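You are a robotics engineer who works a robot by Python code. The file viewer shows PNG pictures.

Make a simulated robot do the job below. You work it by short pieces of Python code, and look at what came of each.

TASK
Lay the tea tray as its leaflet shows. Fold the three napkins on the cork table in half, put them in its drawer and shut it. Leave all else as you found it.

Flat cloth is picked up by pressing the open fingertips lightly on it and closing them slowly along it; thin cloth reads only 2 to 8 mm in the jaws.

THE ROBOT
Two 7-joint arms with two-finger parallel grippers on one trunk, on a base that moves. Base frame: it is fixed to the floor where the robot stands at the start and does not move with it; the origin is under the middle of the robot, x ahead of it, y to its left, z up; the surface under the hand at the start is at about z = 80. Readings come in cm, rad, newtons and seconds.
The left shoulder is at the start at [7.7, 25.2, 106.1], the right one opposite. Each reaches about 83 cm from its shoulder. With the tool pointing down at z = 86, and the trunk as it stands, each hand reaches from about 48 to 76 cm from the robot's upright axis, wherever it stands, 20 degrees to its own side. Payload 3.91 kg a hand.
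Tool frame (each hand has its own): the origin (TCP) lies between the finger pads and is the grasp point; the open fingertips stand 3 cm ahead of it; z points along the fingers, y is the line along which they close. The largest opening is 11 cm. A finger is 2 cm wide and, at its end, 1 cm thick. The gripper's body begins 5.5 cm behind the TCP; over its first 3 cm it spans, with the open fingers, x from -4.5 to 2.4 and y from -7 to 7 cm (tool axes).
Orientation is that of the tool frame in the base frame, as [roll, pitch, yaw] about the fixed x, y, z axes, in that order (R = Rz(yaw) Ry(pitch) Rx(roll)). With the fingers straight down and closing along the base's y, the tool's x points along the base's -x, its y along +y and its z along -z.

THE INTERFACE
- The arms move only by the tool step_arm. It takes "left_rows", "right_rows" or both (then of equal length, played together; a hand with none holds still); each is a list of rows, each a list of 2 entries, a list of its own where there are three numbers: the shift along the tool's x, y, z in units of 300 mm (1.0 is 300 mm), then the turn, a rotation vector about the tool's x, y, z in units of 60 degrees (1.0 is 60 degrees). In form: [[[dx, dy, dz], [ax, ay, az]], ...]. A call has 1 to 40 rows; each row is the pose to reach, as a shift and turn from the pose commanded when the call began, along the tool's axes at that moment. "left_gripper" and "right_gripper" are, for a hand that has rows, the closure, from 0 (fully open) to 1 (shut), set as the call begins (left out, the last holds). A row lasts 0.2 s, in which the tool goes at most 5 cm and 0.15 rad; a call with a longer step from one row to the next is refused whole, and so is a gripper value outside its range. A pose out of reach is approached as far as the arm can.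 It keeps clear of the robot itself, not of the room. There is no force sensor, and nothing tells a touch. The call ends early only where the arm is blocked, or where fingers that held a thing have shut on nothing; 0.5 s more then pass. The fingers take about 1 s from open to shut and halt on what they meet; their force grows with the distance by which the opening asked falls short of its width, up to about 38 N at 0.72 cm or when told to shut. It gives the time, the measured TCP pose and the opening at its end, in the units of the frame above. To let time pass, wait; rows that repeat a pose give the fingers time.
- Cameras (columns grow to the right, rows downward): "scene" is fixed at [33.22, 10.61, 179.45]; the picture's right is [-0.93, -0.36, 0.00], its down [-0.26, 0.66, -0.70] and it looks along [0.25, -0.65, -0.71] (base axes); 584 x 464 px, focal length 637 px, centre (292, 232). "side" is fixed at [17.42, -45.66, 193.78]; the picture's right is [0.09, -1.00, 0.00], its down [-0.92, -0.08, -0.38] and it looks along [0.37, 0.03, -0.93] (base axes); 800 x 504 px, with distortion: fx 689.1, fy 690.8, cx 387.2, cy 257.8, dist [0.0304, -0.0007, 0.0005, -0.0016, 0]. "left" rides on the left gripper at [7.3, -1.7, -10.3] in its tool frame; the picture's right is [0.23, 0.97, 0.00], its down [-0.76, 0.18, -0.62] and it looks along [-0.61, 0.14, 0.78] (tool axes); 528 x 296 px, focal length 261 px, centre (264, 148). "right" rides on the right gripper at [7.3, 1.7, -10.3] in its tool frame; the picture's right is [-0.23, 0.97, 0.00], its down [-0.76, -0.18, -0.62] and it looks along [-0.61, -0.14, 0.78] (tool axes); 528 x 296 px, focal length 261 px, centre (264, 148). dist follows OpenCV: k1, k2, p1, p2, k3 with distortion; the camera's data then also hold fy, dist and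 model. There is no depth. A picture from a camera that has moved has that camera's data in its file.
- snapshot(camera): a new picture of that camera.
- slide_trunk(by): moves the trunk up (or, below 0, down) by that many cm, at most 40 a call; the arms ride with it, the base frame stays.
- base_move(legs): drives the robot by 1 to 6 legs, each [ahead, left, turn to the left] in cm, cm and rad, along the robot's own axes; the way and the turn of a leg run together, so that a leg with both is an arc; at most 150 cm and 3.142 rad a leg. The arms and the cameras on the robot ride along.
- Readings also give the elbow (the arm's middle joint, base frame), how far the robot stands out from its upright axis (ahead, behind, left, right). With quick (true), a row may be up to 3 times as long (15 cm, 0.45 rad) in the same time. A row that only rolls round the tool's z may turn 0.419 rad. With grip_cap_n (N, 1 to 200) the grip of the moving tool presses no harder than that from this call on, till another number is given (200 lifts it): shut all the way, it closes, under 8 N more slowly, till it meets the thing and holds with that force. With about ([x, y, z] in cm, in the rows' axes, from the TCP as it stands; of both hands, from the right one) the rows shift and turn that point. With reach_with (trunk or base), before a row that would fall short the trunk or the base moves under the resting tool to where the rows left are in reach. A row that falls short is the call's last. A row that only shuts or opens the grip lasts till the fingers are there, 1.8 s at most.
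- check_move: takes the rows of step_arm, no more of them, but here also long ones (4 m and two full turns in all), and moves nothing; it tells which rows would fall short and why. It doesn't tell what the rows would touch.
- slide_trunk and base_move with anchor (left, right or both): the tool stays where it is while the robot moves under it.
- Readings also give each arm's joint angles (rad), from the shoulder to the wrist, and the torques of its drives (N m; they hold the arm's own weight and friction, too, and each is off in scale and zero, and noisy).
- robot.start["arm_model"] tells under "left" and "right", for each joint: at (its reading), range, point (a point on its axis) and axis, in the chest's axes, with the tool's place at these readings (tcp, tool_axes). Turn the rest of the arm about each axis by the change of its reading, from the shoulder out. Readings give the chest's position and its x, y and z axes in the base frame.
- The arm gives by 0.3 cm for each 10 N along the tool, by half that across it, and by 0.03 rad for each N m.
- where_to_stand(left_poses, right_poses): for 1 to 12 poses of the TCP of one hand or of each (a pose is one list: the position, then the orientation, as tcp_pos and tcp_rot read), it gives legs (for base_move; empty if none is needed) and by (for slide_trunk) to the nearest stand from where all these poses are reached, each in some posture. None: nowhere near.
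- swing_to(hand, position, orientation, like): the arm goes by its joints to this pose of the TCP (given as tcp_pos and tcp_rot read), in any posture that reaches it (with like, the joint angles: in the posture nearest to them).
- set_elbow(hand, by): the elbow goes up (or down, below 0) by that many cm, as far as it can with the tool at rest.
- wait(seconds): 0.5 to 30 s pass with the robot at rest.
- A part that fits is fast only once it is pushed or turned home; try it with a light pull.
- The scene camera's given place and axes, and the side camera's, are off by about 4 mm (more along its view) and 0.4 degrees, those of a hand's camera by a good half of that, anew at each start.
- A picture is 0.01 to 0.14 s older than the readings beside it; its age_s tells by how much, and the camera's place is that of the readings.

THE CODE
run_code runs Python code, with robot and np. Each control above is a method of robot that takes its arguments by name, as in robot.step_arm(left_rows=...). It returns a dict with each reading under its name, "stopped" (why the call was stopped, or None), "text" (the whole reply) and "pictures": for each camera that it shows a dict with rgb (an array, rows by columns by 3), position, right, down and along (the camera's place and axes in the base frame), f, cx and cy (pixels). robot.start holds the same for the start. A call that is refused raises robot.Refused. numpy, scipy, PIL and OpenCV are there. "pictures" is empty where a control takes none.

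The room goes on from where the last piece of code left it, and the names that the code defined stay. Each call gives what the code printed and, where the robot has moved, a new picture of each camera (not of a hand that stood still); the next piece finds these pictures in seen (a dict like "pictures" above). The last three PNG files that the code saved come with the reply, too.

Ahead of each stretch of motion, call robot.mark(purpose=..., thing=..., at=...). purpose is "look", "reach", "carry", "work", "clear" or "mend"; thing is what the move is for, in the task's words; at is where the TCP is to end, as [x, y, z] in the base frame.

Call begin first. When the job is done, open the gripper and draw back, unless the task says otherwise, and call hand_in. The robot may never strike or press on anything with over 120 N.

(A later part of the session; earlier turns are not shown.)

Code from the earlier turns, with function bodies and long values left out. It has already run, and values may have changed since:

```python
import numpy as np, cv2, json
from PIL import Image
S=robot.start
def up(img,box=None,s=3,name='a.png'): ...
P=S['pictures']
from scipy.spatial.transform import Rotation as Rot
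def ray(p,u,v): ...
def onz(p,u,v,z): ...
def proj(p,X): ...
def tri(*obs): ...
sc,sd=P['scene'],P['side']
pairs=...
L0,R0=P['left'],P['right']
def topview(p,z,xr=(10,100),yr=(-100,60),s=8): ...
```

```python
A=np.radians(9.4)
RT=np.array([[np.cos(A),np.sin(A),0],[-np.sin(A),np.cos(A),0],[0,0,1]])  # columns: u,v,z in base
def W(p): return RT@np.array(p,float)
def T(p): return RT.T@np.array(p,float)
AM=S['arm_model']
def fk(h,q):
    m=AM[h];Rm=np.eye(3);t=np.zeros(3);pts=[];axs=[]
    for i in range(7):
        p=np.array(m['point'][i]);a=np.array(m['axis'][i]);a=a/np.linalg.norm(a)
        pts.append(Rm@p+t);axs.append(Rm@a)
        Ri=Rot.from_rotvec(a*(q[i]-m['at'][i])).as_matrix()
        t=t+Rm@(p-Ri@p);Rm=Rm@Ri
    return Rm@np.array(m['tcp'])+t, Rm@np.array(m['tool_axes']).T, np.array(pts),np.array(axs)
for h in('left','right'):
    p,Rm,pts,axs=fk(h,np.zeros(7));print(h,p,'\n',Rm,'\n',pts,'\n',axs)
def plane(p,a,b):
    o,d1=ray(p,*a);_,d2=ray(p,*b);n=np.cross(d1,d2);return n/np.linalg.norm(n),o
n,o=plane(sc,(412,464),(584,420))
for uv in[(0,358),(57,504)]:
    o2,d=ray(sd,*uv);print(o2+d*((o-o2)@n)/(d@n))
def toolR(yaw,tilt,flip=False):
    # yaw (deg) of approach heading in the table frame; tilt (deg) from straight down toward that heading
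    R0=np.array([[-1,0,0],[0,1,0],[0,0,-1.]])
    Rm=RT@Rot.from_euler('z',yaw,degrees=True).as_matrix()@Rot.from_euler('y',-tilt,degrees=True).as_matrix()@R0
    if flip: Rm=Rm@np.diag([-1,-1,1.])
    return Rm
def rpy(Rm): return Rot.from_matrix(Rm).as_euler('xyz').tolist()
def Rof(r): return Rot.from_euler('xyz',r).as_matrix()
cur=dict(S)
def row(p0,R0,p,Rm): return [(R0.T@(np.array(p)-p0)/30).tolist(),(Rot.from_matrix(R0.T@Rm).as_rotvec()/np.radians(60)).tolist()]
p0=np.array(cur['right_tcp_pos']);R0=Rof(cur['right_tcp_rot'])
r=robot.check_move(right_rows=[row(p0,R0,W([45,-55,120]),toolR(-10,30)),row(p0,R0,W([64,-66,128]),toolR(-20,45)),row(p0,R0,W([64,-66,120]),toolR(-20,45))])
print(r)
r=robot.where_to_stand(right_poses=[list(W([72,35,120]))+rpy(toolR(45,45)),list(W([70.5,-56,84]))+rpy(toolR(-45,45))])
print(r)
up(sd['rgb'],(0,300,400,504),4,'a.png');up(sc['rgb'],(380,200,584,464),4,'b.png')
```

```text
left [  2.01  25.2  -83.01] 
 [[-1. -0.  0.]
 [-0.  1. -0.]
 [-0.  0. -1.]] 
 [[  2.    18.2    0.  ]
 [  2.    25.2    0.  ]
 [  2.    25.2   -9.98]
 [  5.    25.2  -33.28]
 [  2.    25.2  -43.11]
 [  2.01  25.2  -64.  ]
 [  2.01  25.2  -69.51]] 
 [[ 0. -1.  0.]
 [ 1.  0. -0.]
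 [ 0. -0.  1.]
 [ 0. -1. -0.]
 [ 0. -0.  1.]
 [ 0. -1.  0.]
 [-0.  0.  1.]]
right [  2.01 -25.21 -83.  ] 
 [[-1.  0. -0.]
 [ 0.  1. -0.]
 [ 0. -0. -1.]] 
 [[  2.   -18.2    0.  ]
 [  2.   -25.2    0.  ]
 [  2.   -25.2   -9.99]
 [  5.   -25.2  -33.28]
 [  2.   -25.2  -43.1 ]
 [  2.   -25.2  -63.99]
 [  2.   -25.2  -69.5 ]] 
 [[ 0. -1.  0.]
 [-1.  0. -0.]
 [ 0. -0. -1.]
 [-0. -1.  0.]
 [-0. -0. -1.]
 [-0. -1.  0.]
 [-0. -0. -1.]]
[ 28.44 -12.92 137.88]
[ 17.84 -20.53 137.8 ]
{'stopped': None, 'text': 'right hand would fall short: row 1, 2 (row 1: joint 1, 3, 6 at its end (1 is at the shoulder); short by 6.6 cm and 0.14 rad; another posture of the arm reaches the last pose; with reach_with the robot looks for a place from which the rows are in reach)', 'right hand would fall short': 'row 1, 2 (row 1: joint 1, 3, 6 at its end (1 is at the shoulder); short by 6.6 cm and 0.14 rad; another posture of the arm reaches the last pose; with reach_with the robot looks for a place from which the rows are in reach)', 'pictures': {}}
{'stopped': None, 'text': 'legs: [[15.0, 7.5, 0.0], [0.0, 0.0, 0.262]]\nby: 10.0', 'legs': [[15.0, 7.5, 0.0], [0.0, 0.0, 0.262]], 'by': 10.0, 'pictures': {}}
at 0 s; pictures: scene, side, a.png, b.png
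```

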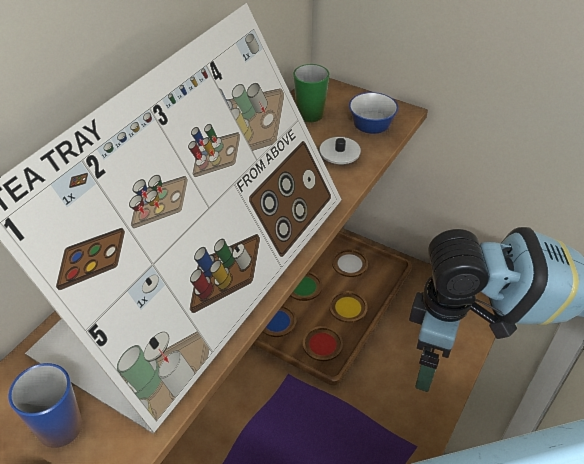

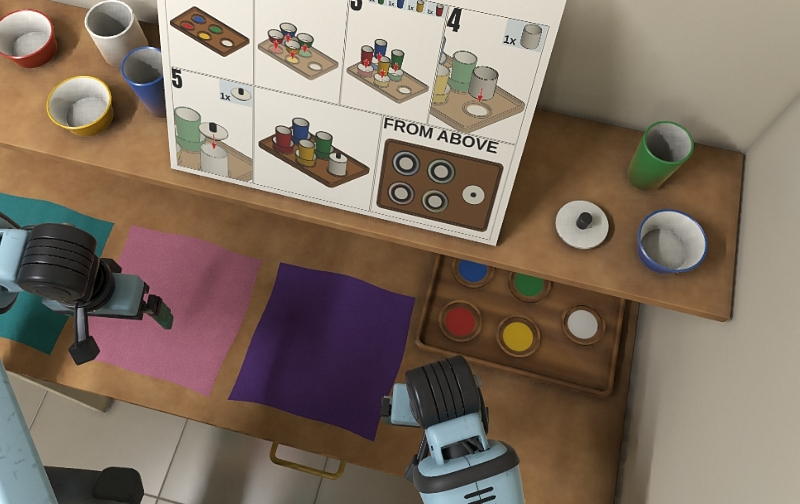

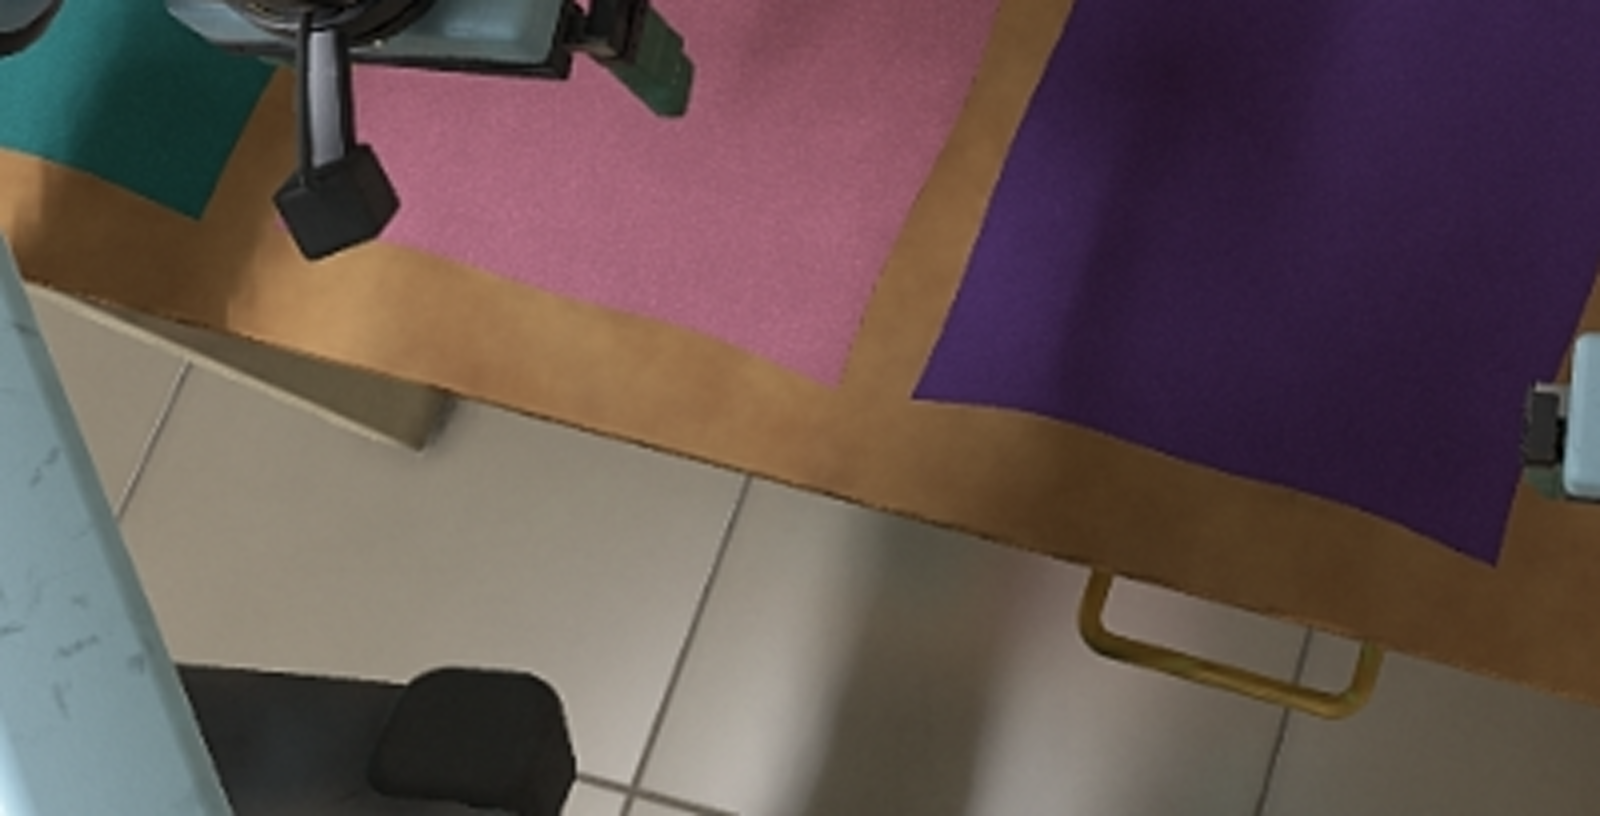

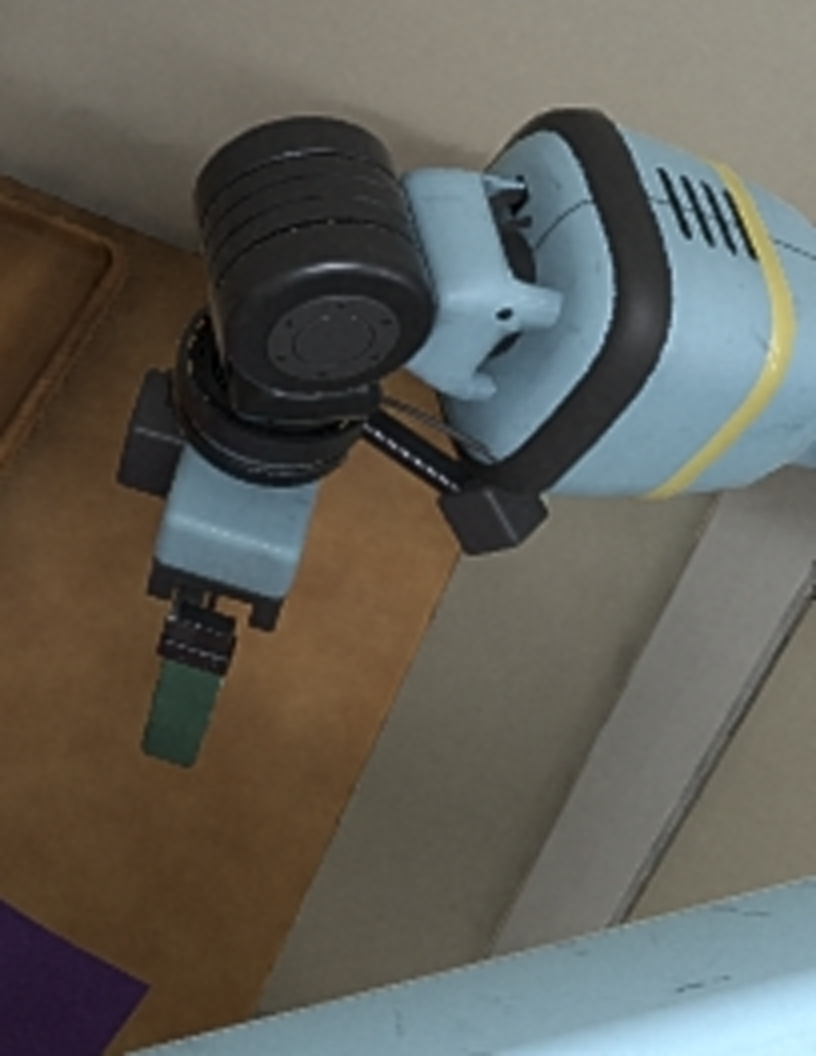

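```python
def circ(c,r,n=72,Rm=None):
    t=np.linspace(0,2*np.pi,n,endpoint=False)
    d=np.stack([r*np.cos(t),r*np.sin(t),0*t],1)
    if Rm is not None: d=d@Rm.T
    return np.array(c)+d
def zoom(p,box,s=8,curves=(),name=None,pts=(),gain=1.0,grid=True):
    x0,y0,x1,y1=[int(round(b)) for b in box]
    H,Wd=p['rgb'].shape[:2];x0=max(x0,0);y0=max(y0,0);x1=min(x1,Wd);y1=min(y1,H)
    im=cv2.resize(p['rgb'][y0:y1,x0:x1],None,fx=s,fy=s,interpolation=cv2.INTER_CUBIC)
    im=np.clip(im.astype(float)*gain,0,255).astype(np.uint8).copy()
    # pixel convention: continuous coords, pixel i spans i..i+1
    for c in curves:
        for u,v in proj(p,c): cv2.circle(im,(int((u-x0)*s),int((v-y0)*s)),1,(255,0,255),-1)
    for c in pts:
        u,v=proj(p,c)[0];cv2.drawMarker(im,(int((u-x0)*s),int((v-y0)*s)),(0,255,255),cv2.MARKER_CROSS,10,1)
    if grid:
        st=10 if s>=5 else (20 if s>=3 else 50)
        for x in range((x0//st+1)*st,x1,st): cv2.line(im,(int((x-x0)*s),0),(int((x-x0)*s),8),(255,255,255),1);cv2.putText(im,str(x),(int((x-x0)*s)-12,20),0,0.4,(255,255,255),1)
        for y in range((y0//st+1)*st,y1,st): cv2.line(im,(0,int((y-y0)*s)),(8,int((y-y0)*s)),(255,255,255),1);cv2.putText(im,str(y),(10,int((y-y0)*s)+4),0,0.4,(255,255,255),1)
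    if name: Image.fromarray(im).save(name)
    return im
# average several stills for less grain
def still(c,n=6):
    ps=[robot.snapshot(camera=c)['pictures'][c] for _ in range(n)]
    p=dict(ps[-1]);p['rgb']=np.mean([q['rgb'].astype(float) for q in ps],0).round().astype(np.uint8);return p
sc0=still('scene',4);sd0=still('side',4)
zoom(sc0,(280,55,430,180),9,name='a.png');zoom(sd0,(545,110,750,330),6,name='b.png');zoom(sc0,(240,220,420,400),7,name='c.png',gain=1.4)
print([T(onz(L0,u/2.5,v/2.5,z)) for u,v in[(1210,458),(1318,578)] for z in (0,10)])
```

```text
[array([ 92.47, 168.6 ,   0.  ]), array([ 87.51, 153.42,  10.  ]), array([116.41, 242.28,   0.  ]), array([109.32, 220.54,  10.  ])]
at 0 s; pictures: a.png, b.png, c.png
```

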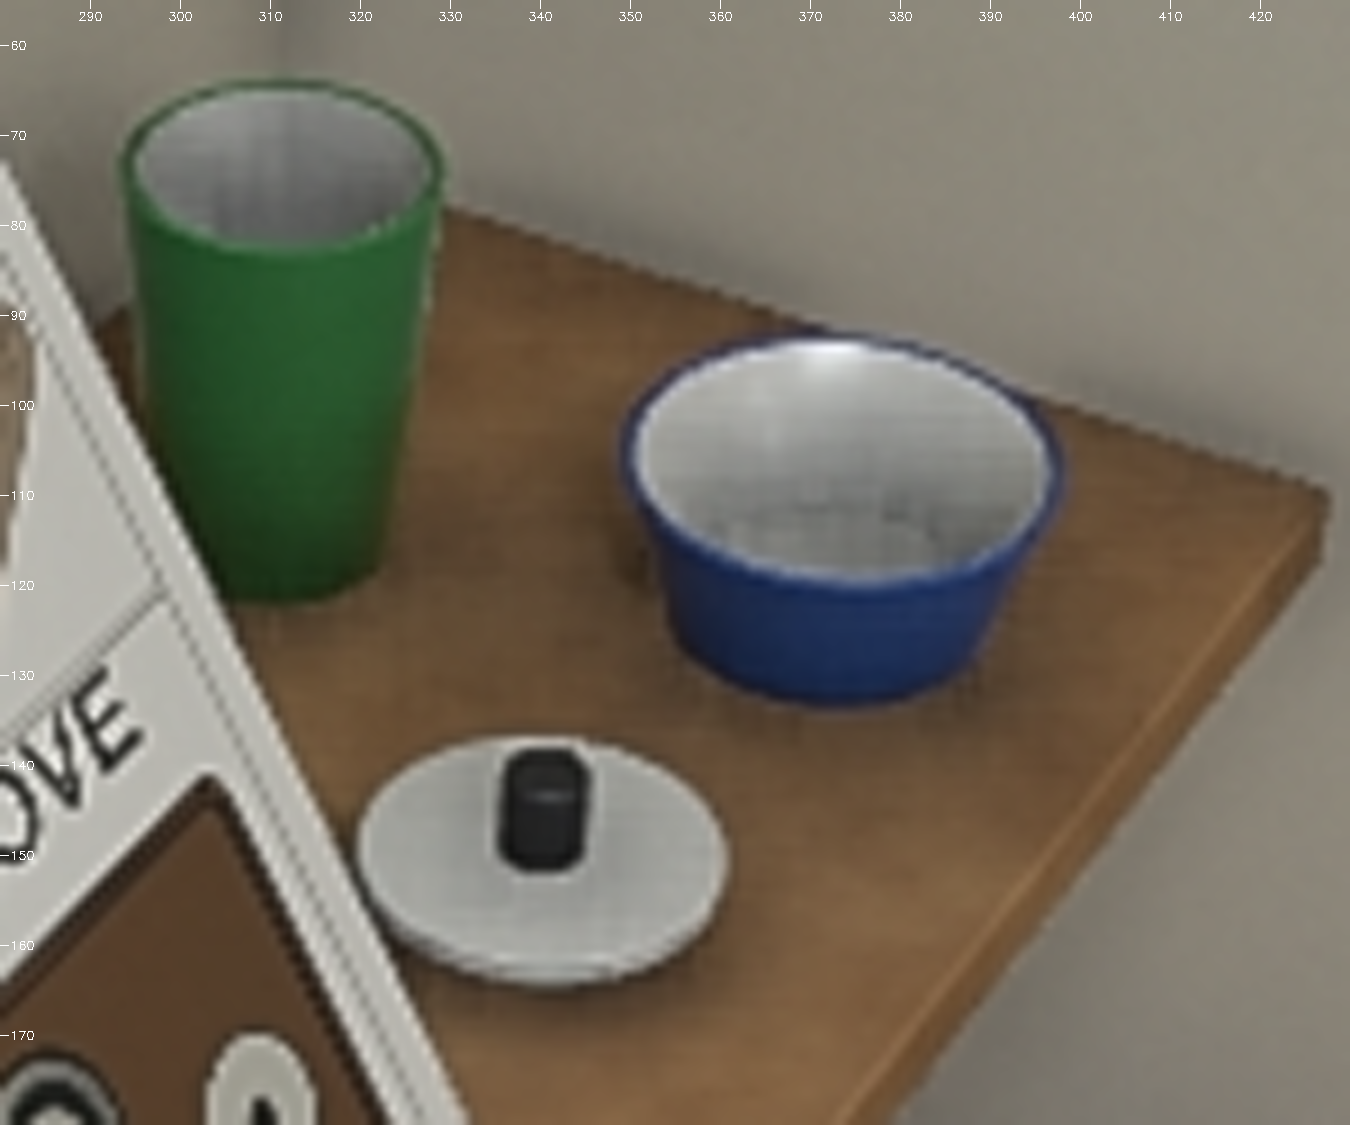

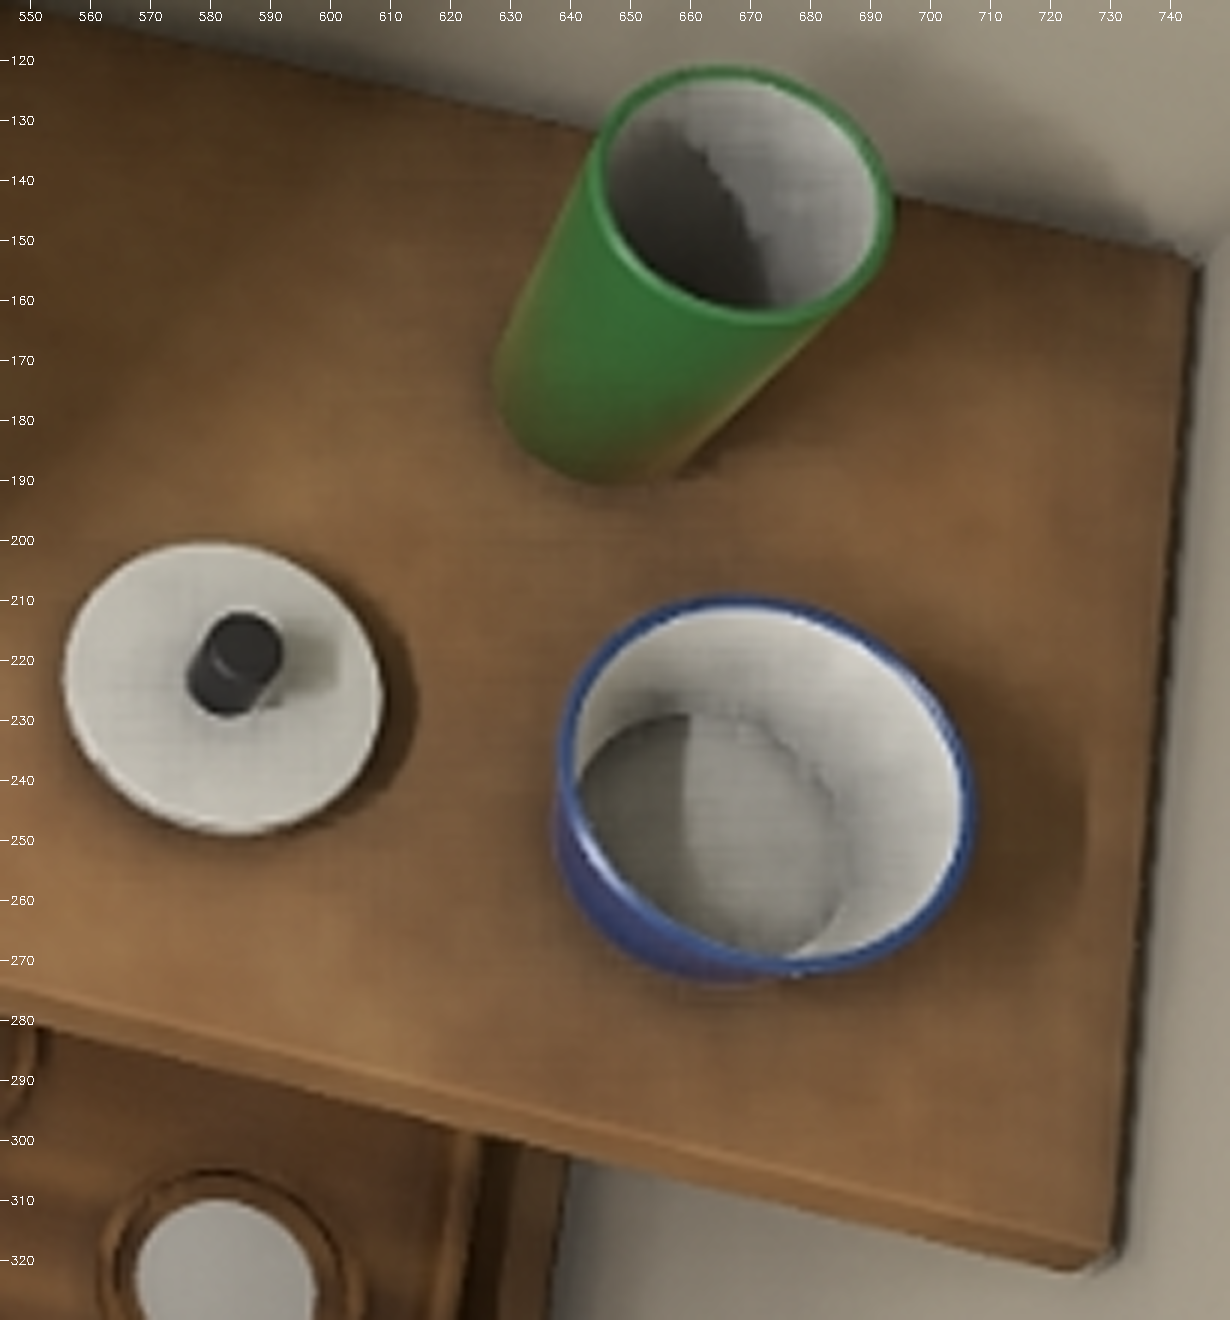

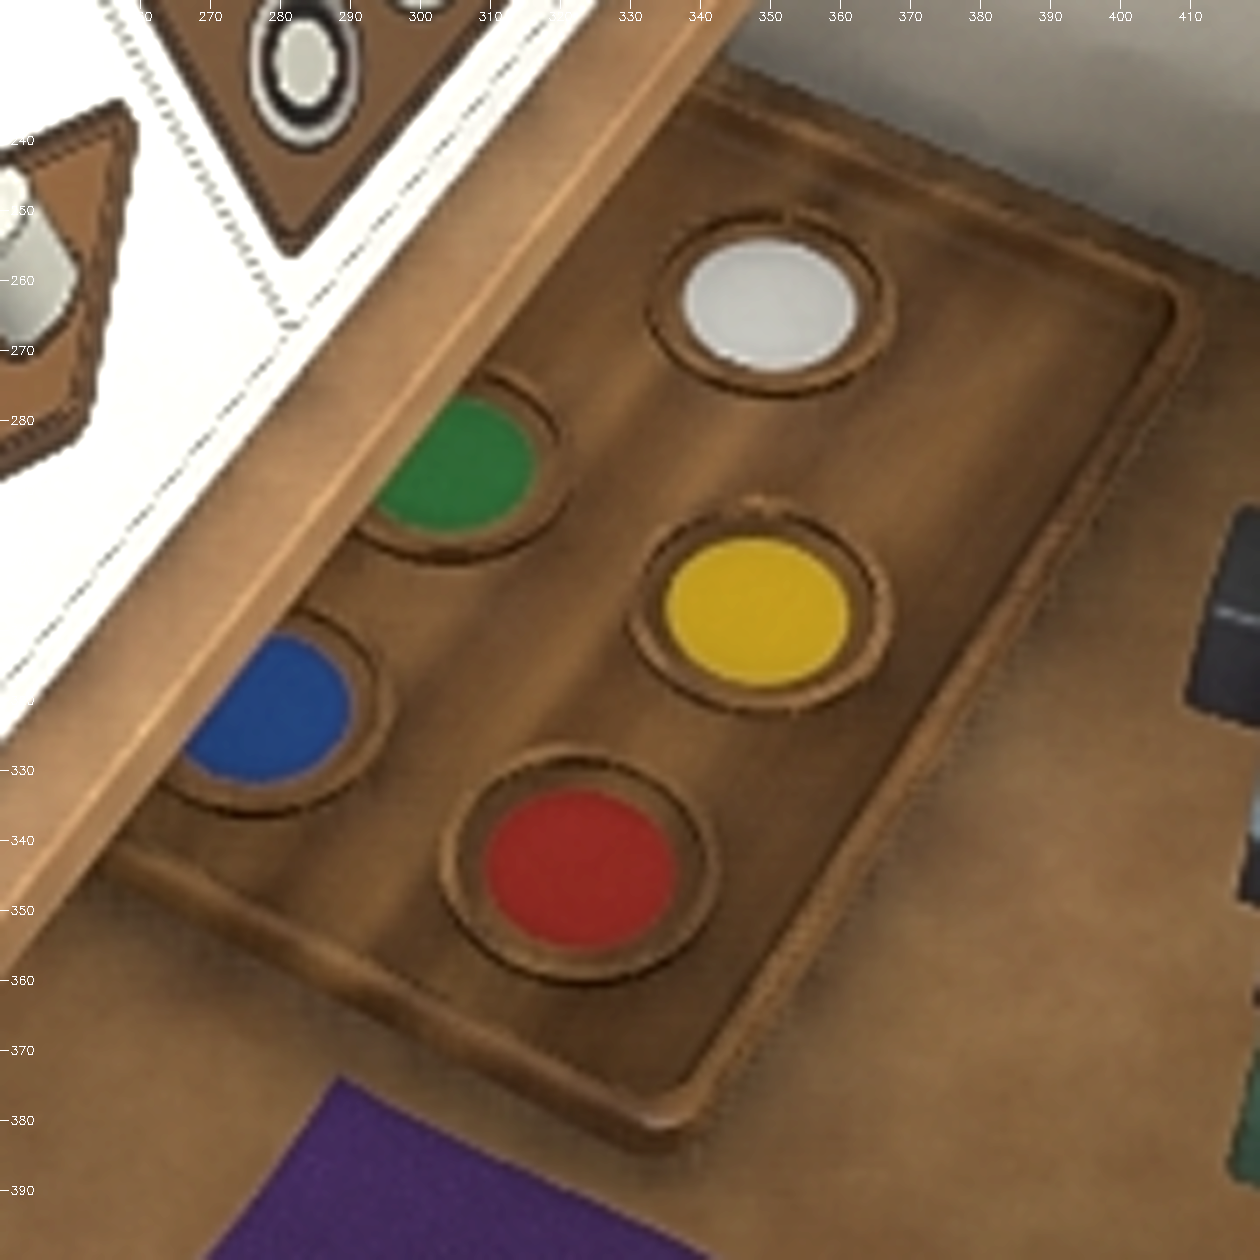

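```python
from scipy.optimize import least_squares
from scipy.ndimage import map_coordinates
def fitcirc(obs,c0,r0,z=None,r=None,verbose=False):
    # obs: list of (pic, Nx2 pixels); horizontal circle
    def unpack(x):
        c=np.array([x[0],x[1],x[2] if z is None else z]);return c,(x[3] if r is None else r)
    rays=[(np.array([ray(p,u,v)[1] for u,v in uv]),np.array(p['position'])) for p,uv in obs]
    def f(x):
        c,rr=unpack(x);out=[]
        for D,o in rays:
            X=o+D*((c[2]-o[2])/D[:,2])[:,None];d=X[:,:2]-c[:2];n=np.linalg.norm(d,axis=1)
            nn=d/n[:,None];w=np.abs(D[:,2])/np.sqrt(D[:,2]**2+np.sum(nn*D[:,:2],1)**2)
            out.append((n-rr)*w)
        return np.concatenate(out+[1e-4*(x-x0)])
    x0=np.array([*c0,r0],float);s=least_squares(f,x0,loss='soft_l1',f_scale=0.05);c,rr=unpack(s.x)
    return c,rr,float(np.sqrt(np.mean(s.fun[:-4]**2)))
def edges(p,c,r,feat,sign,w=3,n=72,sel=None,thr=4):
    # strongest step of feat (sign=+1: rising outward) along normals of the projected circle
    F=feat(p['rgb'].astype(float));C=circ(c,r,n);uv=proj(p,C);tg=np.roll(uv,-1,0)-np.roll(uv,1,0)
    nm=np.stack([tg[:,1],-tg[:,0]],1);nm/=np.linalg.norm(nm,axis=1)[:,None]
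    nm*=np.sign(np.sum(nm*(uv-uv.mean(0)),1))[:,None];t=np.arange(-w,w+.01,.25);out=[]
    for i in range(n):
        if sel is not None and not sel(C[i],uv[i]): continue
        q=uv[i]+t[:,None]*nm[i]
        if q.min()<1 or q[:,0].max()>F.shape[1]-1 or q[:,1].max()>F.shape[0]-1: continue
        v=map_coordinates(F,[q[:,1]-.5,q[:,0]-.5],order=1);g=sign*np.convolve(v,[1,1,1,0,-1,-1,-1],'same')/3;g[:3]=0;g[-3:]=0
        k=np.argmax(g)
        if g[k]<thr or k<=3 or k>=len(t)-4: continue
        ww=np.clip(g[max(k-3,0):k+4]-0.6*g[k],0,None);out.append(uv[i]+nm[i]*np.sum(ww*t[max(k-3,0):k+4])/ww.sum())
    return np.array(out).reshape(-1,2)
def refine(pics,c,r,feat,sign,z=None,rr=None,ws=(5,3,2.5),sel=None,thr=4):
    for w in ws:
        obs=[(p,edges(p,c,r,feat,sign,w,sel=sel,thr=thr)) for p in pics];obs=[o for o in obs if len(o[1])]
        c,r,e=fitcirc(obs,c,r,z,rr)
    return c,r,e,[len(o[1]) for o in obs]
fB=lambda I:I[...,2]-I[...,0]; fG=lambda I:I[...,1]-.5*(I[...,0]+I[...,2]); fR=lambda I:I[...,0]-1.5*I[...,1]; fY=lambda I:I[...,1]-I[...,2]; fW=lambda I:I.min(2)
fx=[sc0,sd0];M={}
for k,c,r,f,s in [('red spot',[52.64,-55.1,80.4],2.5,fR,-1),('yellow spot',[50.88,-64.9,80.5],2.5,fY,-1),('white spot',[53.91,-75.74,80.7],2.5,fW,-1),
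  ('blue bowl out',[52.51,-76.05,119.6],4.0,fB,-1),('blue bowl in',[52.51,-76.05,119.6],3.7,fW,-1),('green cup in',[62.84,-74.48,124.3],2.65,fG,1),('lid',[54.91,-66.31,117.06],3.25,fW,-1)]:
    M[k]=refine(fx,np.array(c),r,f,s);print(k,M[k],T(M[k][0]))
for k,c,f in [('green spot',[60.48,-66.63,80.5],fG),('blue spot',[62.36,-56.83,80.5],fB)]:
    M[k]=refine(fx,np.array(c),2.5,f,-1,sel=lambda X,uv:T(X)[0]<71.3,rr=M['red spot'][1]);print(k,M[k],T(M[k][0]))
z=lambda pts,x0,y0,s:np.array(pts)/s+[x0,y0]
print('bowl base',fitcirc([(sc0,z([(668,630),(700,672),(760,698),(835,708),(905,695),(955,668),(985,625)],280,55,9)),(sd0,z([(555,850),(580,905),(640,960),(715,982)],545,110,6))],[52.5,-76,116],3))
print('cup base',fitcirc([(sc0,z([(230,597),(280,604),(335,594),(378,566)],280,55,9)),(sd0,z([(494,390),(512,435),(560,473),(610,485),(660,480)],545,110,6))],[62.8,-74.5,116],2.2))
print('knob',fitcirc([(sc0,z([(503,775),(520,753),(548,747),(578,756),(591,777),(550,798)],280,55,9)),(sd0,z([(203,645),(218,618),(245,611),(272,625),(283,655),(250,681)],545,110,6))],[55,-66.2,119],.8))
print('ring in',fitcirc([(sc0,z([(458,860),(580,757),(704,860),(520,770),(650,780)],240,220,7))],[52.6,-55.1,80.8],3.2,z=80.8))
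print('ring out',fitcirc([(sc0,z([(438,860),(580,742),(722,860),(580,980)],240,220,7))],[52.6,-55.1,80.8],3.2,z=80.8))
print('shelf edge',tri((sc0,*z([1330,492],280,55,9)),(sd0,*z([1112,1250],545,110,6))),tri((sc0,*z([1322,562],280,55,9)),(sd0,*z([1080,1275],545,110,6))))
zoom(sd0,(0,0,180,150),7,name='a.png');zoom(sd0,(400,240,650,410),6,name='b.png',gain=1.4);zoom(sc0,(0,300,170,464),6,name='c.png')
```

```text
red spot (array([ 52.62, -55.06,  80.41]), np.float64(2.483891366457248), 0.047964997948403296, [72, 72]) [ 60.9  -45.73  80.41]
yellow spot (array([ 50.82, -64.91,  80.52]), np.float64(2.507319217065043), 0.049526230503457086, [72, 72]) [ 60.74 -55.74  80.52]
white spot (array([ 53.91, -75.8 ,  80.68]), np.float64(2.535108696641409), 0.05169291978901229, [72, 72]) [ 65.57 -65.98  80.68]
blue bowl out (array([ 52.54, -76.01, 119.69]), np.float64(4.0448523428522565), 0.061604092942371576, [55, 70]) [ 64.25 -66.41 119.69]
blue bowl in (array([ 52.56, -76.03, 119.56]), np.float64(3.761620142221267), 0.060362941815301344, [72, 68]) [ 64.27 -66.42 119.56]
green cup in (array([ 62.87, -74.48, 124.17]), np.float64(2.5488508720049277), 0.024828426772187915, [72, 72]) [ 74.19 -63.21 124.17]
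lid (array([ 54.93, -66.25, 117.09]), np.float64(3.240229573562055), 0.08153727448567075, [70, 72]) [ 65.01 -56.39 117.09]
green spot (array([ 60.69, -66.66,  80.59]), np.float64(2.483891366457248), 0.036983348330358864, [41, 41]) [ 70.76 -55.86  80.59]
blue spot (array([ 62.48, -56.8 ,  80.49]), np.float64(2.483891366457248), 0.033696333825625875, [39, 39]) [ 70.92 -45.84  80.49]
bowl base (array([ 52.67, -76.11, 116.19]), np.float64(2.9800640041439985), 0.038254469613287885)
cup base (array([ 62.96, -74.57, 116.36]), np.float64(2.3165970443081143), 0.019987182485033325)
knob (array([ 54.96, -66.21, 118.85]), np.float64(0.7739651340624126), 0.04210143739639707)
ring in (array([ 52.55, -55.08,  80.8 ]), np.float64(3.2546606237814153), 0.025458893095746084)
ring out (array([ 52.57, -55.09,  80.8 ]), np.float64(3.767642364150172), 0.007327743843042322)
shelf edge (array([ 44.74, -83.45, 116.11]), [0.07, 0.07]) (array([ 44.7 , -83.57, 114.46]), [0.11, 0.11])
at 0 s; pictures: a.png, b.png, c.png
```

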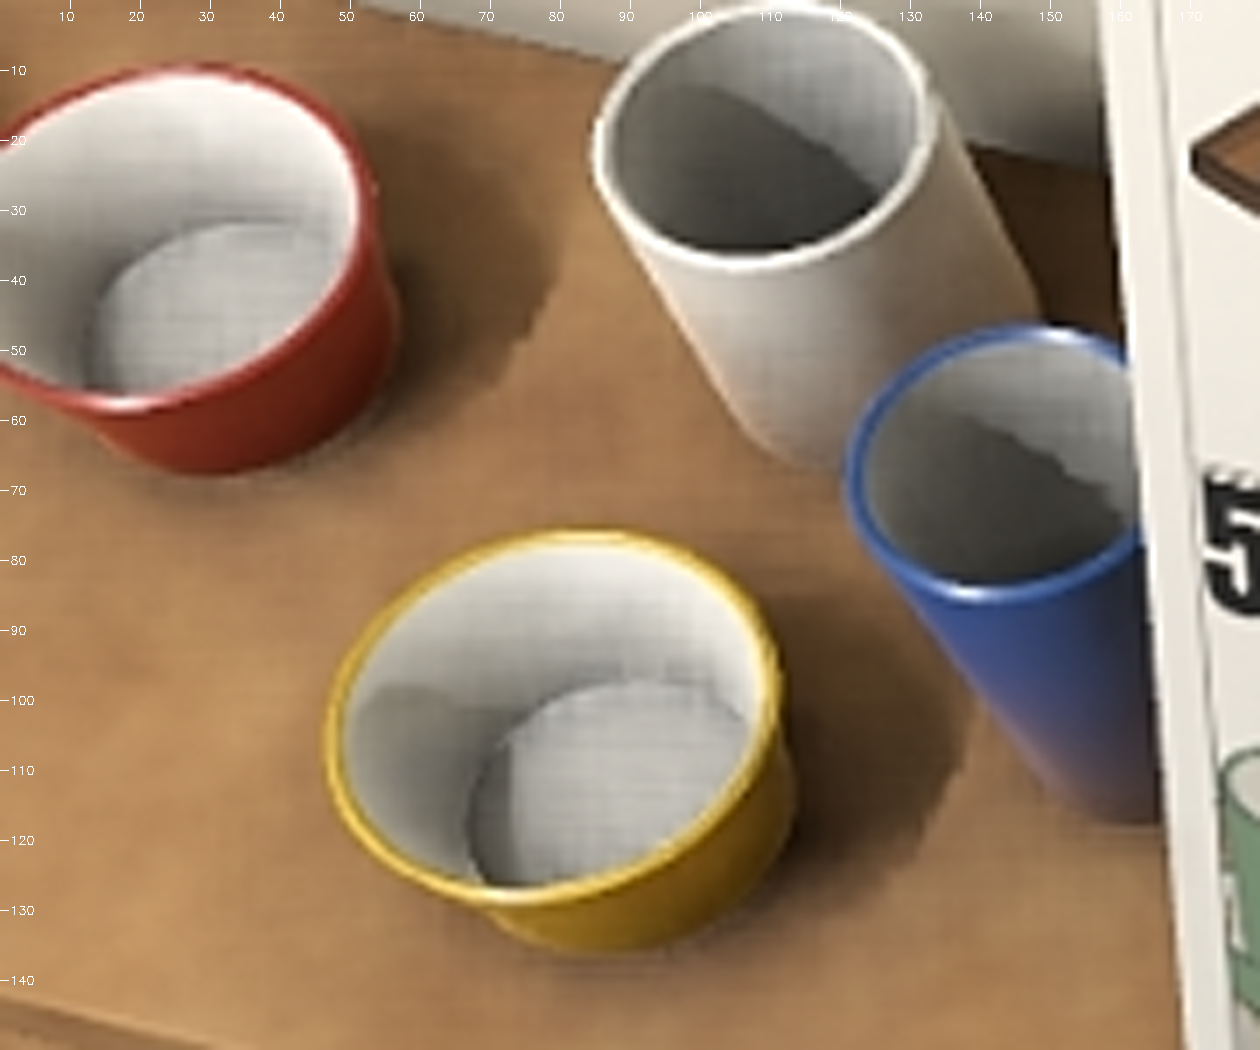

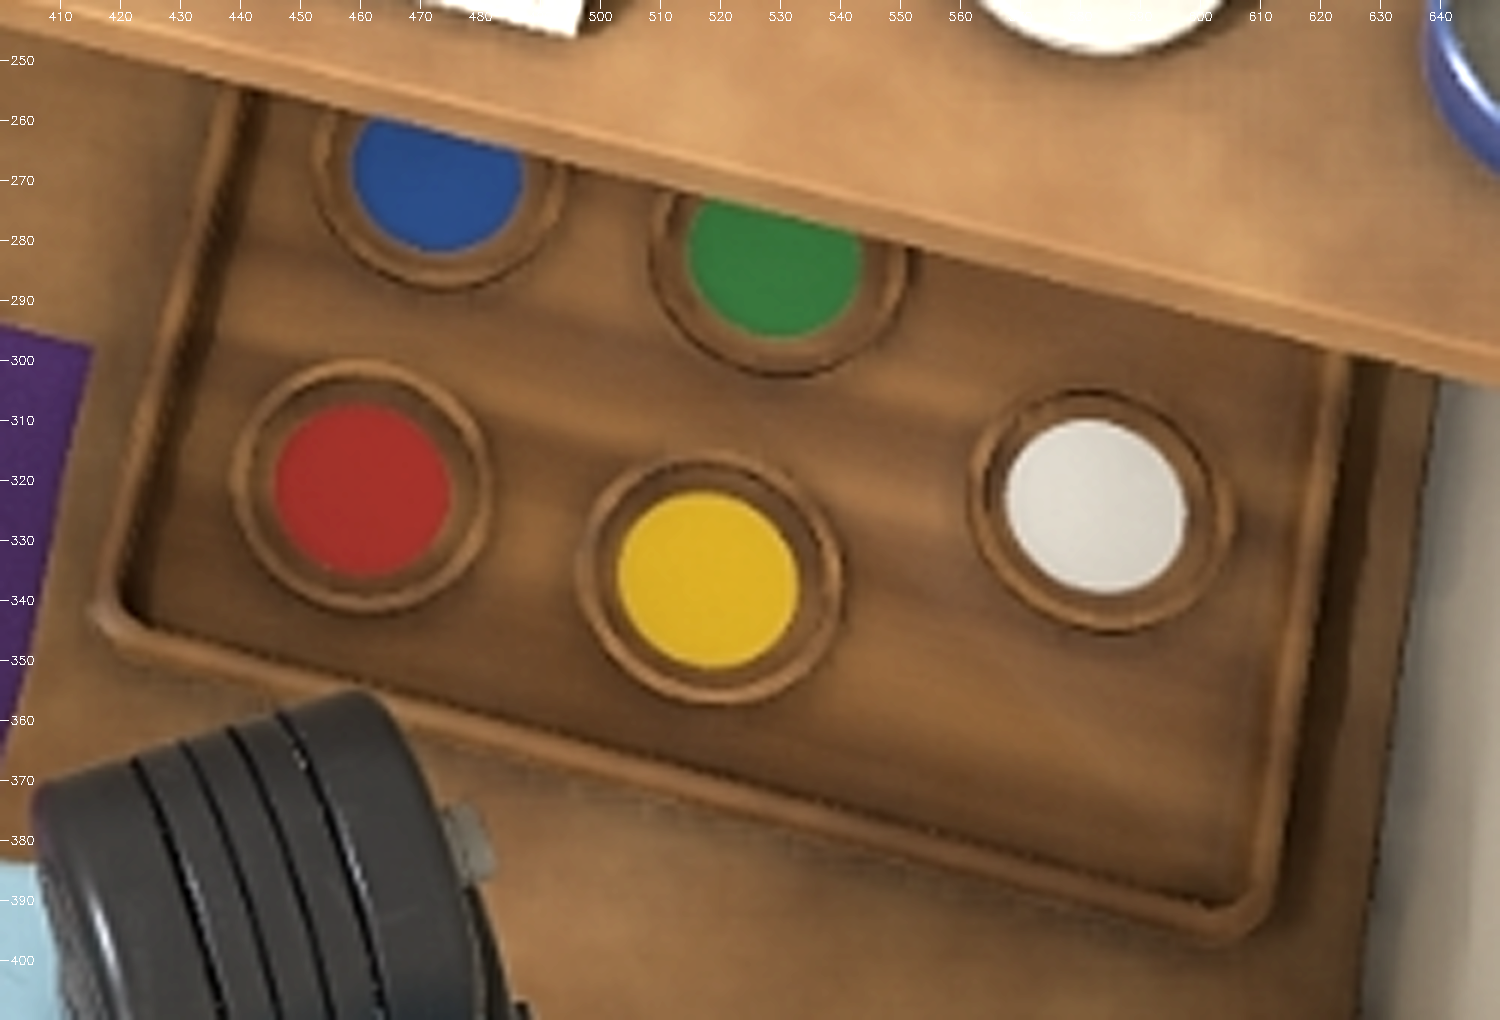

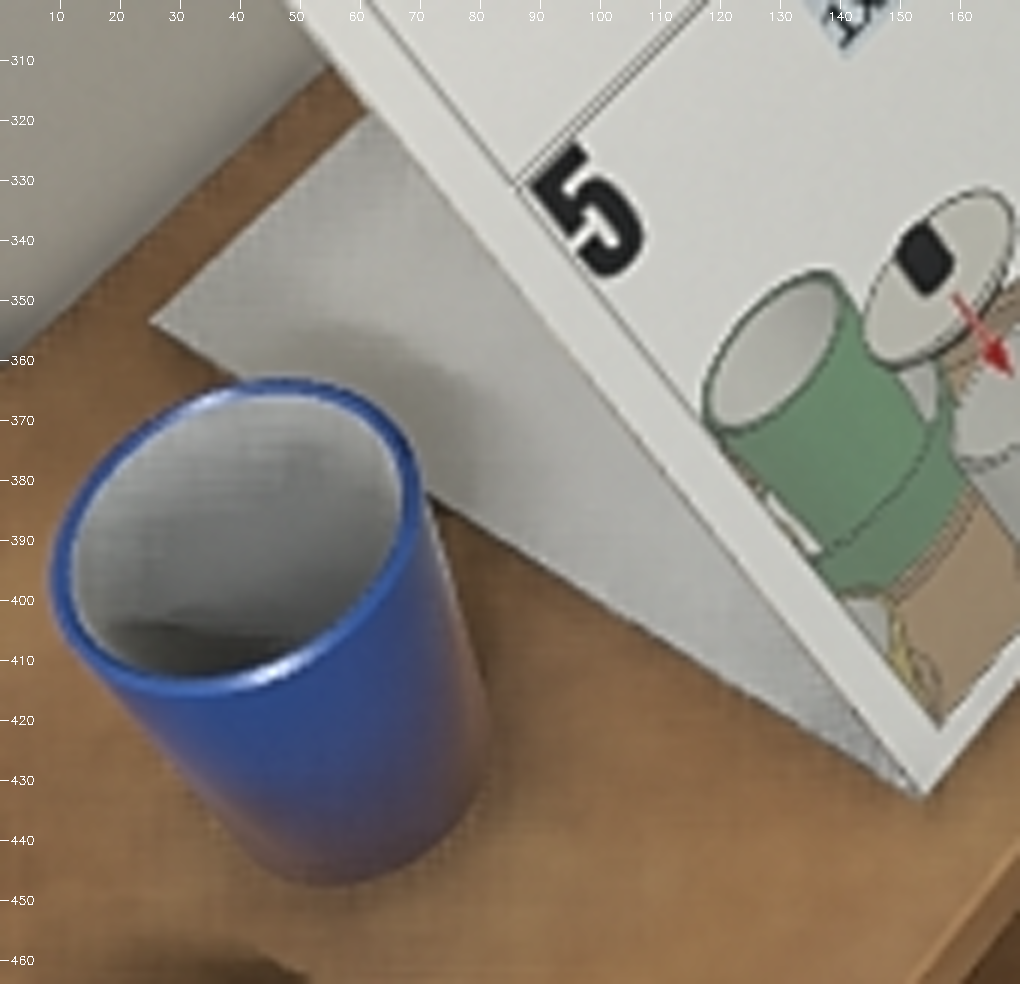

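```python
print('blue cup', M.setdefault('blue cup',refine(fx,np.array([68.6,-11.3,123.8]),2.55,fB,1,sel=lambda X,uv:uv[0]<158)),T(M['blue cup'][0]))
c,r,e=fitcirc([(sd0,z([(322,740),(370,620),(470,550),(590,528),(720,570),(783,680),(730,800),(620,880),(500,903),(380,855)],0,0,7))],[65,-2,119.5],4,r=4.03);print('yellow bowl',c,T(c),e);M['yellow bowl']=(c,)
c,r,e=fitcirc([(sd0,z([(0,122),(90,78),(200,63),(320,100),(375,200),(330,310),(230,385),(120,412),(10,380)],0,0,7))],[75,7,119.5],4,r=4.03);print('red bowl',c,T(c),e);M['red bowl']=(c,)
c,r,e=fitcirc([(sd0,z([(592,155),(630,65),(720,10),(880,25),(932,110),(890,205),(750,268),(640,235)],0,0,7))],[75,-5,123],3,z=123);print('pot',c,r,T(c),e);M['pot']=(c,)
print('leaflet top right',tri((sc0,616/2.5,8/2.5),(sc0,616/2.5,8/2.5+1e-3))[0] if 0 else '')
# leaflet right edge line: side-view points with scene plane
n,o=plane(sc0,(853/2.5,498/2.5),(616/2.5,8/2.5))
for uv in[(497,245),(566,0)]:
    o2,d=ray(sd0,*uv);print('leaflet edge',T(o2+d*((o-o2)@n)/(d@n)))
n,o=plane(sd0,(497,245),(566,0));o2,d=ray(sc0,616/2.5,8/2.5);print('leaflet top',T(o2+d*((o-o2)@n)/(d@n)))
print('leaflet foot back',T(onz(sc0,25,353.5,116)),T(onz(sc0,153,433,116)))
print('wall/door',[T(onz(sc0,u,v,0)) for u,v in[(557,320),(503,438),(584,345),(534,430)]])
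print('tray corner',T(tri((sc0,*z([675,1125],240,220,7)),(sd0,*z([110,628],400,240,6)))[0]),T(tri((sc0,*z([1192,290],240,220,7)),(sd0,*z([1250,925],400,240,6)))[0]))
print(robot.check_move(right_rows=[row(p0,R0,W([64,-66,124]),toolR(-30,35))])['text'])
for nm,ps in {'bluebowl':[([64.2,-66.4,119],-30,35),([70.9,-45.8,83.5],-30,35)],'all':[([64.2,-66.4,119],-30,35),([70.9,-45.8,83.5],-30,35),([64.7,8.4,119],20,35),([72.7,19.4,119],30,35),([70.8,-55.8,83.5],-35,35)]}.items():
    print(nm,robot.where_to_stand(right_poses=[list(W(p))+rpy(toolR(a,b)) for p,a,b in ps])['text'])
```

```text
blue cup (array([ 68.5 , -11.27, 123.56]), np.float64(2.6202331228334947), 0.031735326272671706, [72, 48]) [ 69.42   0.07 123.56]
yellow bowl [ 65.46  -1.96 119.21] [ 64.9    8.76 119.21] 0.04055642507790384
red bowl [ 74.71   7.59 119.91] [ 72.47  19.69 119.91] 0.051825413550119666
pot [ 75.62  -4.88 123.  ] 3.0221462710779865 [ 75.4    7.54 123.  ] 0.019123278822414904
leaflet top right 
leaflet edge [ 59.93 -46.89 116.64]
leaflet edge [ 74.49 -46.78 142.31]
leaflet top [ 74.73 -46.78 142.74]
leaflet foot back [ 79.63  -4.59 116.  ] [ 60.26  -4.42 116.  ]
wall/door [array([  19.74, -145.99,    0.  ]), array([ 22.39, -93.69,   0.  ]), array([   9.24, -140.14,    0.  ]), array([  15.12, -100.98,    0.  ])]
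tray corner [ 54.94 -39.74  81.14] [ 54.5  -71.29  82.41]
right hand would fall short: row 1 (row 1: the arm is stretched; short by 1.9 cm and 0.035 rad; the last pose is in reach with the trunk moved by 5.0 cm; with reach_with the robot looks for a place from which the rows are in reach)
bluebowl legs: [[7.5, -7.5, 0.0]]
by: 10.0
all legs: [[15.0, 0.0, 0.0], [0.0, 0.0, 0.262]]
by: 10.0
at 0 s; pictures: scene, side
```

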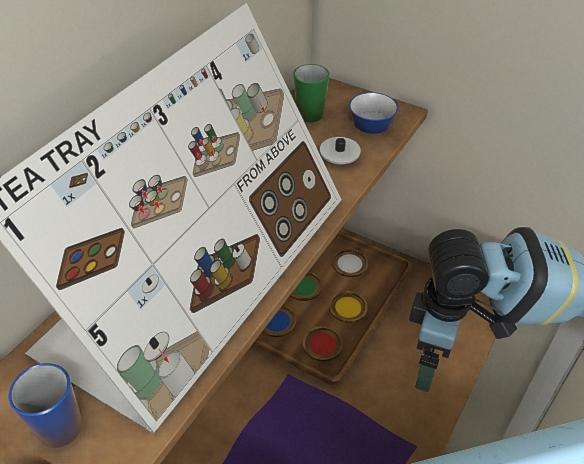

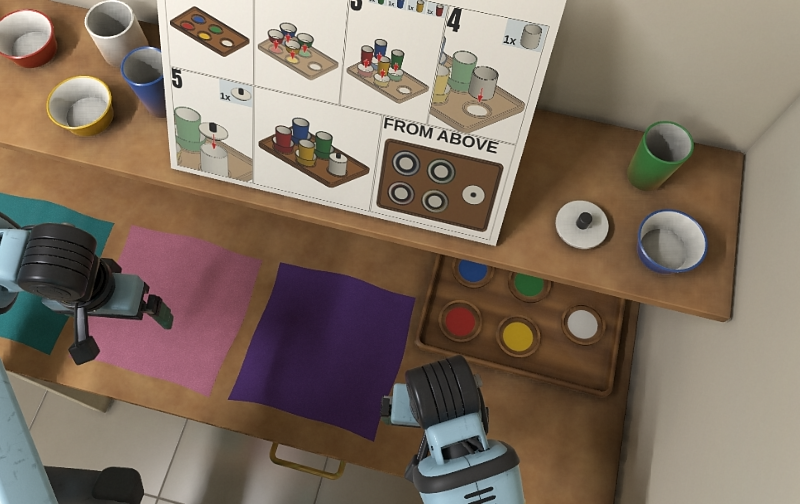

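```python
from scipy.spatial.transform import Slerp
def upd(r,show=True):
    for k,v in r.items():
        if k not in('pictures','text'): cur[k]=v
    if show:
        if r.get('stopped'): print('STOPPED:',r['stopped'])
        extra=[k for k in r if k not in S and k!='pictures']
        for k in extra: print('  ',k,':',r[k])
    return r
def pose(h): return np.array(cur[h+'_tcp_pos'],float),Rof(cur[h+'_tcp_rot'])
def state(hs=('left','right')):
    for h in hs:
        p,Rm=pose(h);a=RT.T@Rm[:,2]
        print(h,'T',T(p),'tilt %.1f'%np.degrees(np.arccos(-a[2])),'yaw(y-axis) %.1f'%(np.degrees(np.arctan2(-(RT.T@Rm[:,1])[0],(RT.T@Rm[:,1])[1]))),'gap',cur[h+'_finger_gap'],'q',np.array(cur[h+'_joint angles']),'elbowT',T(cur[h+'_elbow']))
    b=cur['robot x, y, heading'];print('baseT',T([b[0],b[1],0])[:2],'headT %.1f'%np.degrees(b[2]+A),'chestT',T(cur['chest position']),'bow %.1f'%np.degrees(np.arcsin(-cur['chest axes'][0][2])),cur['trunk travel left (down, up)'],cur['stands out'],'t',cur['time'])
robot.mark(purpose='reach',thing='blue bowl',at=list(W([64.2,-66.4,119])))
r=upd(robot.slide_trunk(by=10));print(r['text']);state()
```

```text
time: 1.8
left_tcp_pos: [43.27, -6.19, 112.0]
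left_tcp_rot: [3.142, 0.0, -3.138]
left_finger_gap: 10.99
left_joint angles: [2.03, -0.019, -1.164, 1.492, 1.578, -1.979, 1.524]
left_joint torques: [13.67, 0.86, 6.41, -1.88, 0.03, -0.08, 0.19]
left_elbow: [38.8, 21.8, 118.8]
right_tcp_pos: [33.03, -50.32, 106.26]
right_tcp_rot: [3.142, -0.005, -3.136]
right_finger_gap: 10.99
right_joint angles: [-0.098, 1.419, 0.909, 2.058, 1.637, -1.977, 0.394]
right_joint torques: [5.92, 13.37, 7.68, -0.29, 0.09, -0.16, 0.01]
right_elbow: [6.0, -58.49, 113.09]
trunk travel left (down, up): [-42.4, 9.0]
robot x, y, heading: [0.07, -0.18, 0.001]
stands out: [48.0, 28.0, 32.0, 65.0]
chest position: [3.87, -0.02, 117.15]
chest axes: [[0.9127, 0.0002, -0.4085], [-0.0001, 1.0, 0.0003], [0.4085, -0.0002, 0.9127]]
left T [ 43.7    0.96 112.  ] tilt 0.0 yaw(y-axis) 9.6 gap 10.99 q [ 2.03 -0.02 -1.16  1.49  1.58 -1.98  1.52] elbowT [ 34.72  27.84 118.8 ]
right T [ 40.81 -44.25 106.26] tilt 0.3 yaw(y-axis) 9.7 gap 10.99 q [-0.1   1.42  0.91  2.06  1.64 -1.98  0.39] elbowT [ 15.47 -56.72 113.09]
baseT [ 0.1  -0.17] headT 9.5 chestT [  3.82   0.61 117.15] bow 24.1 [-42.4, 9.0] [48.0, 28.0, 32.0, 65.0] t 1.8
at 2 s; pictures: scene, right, left, side
```

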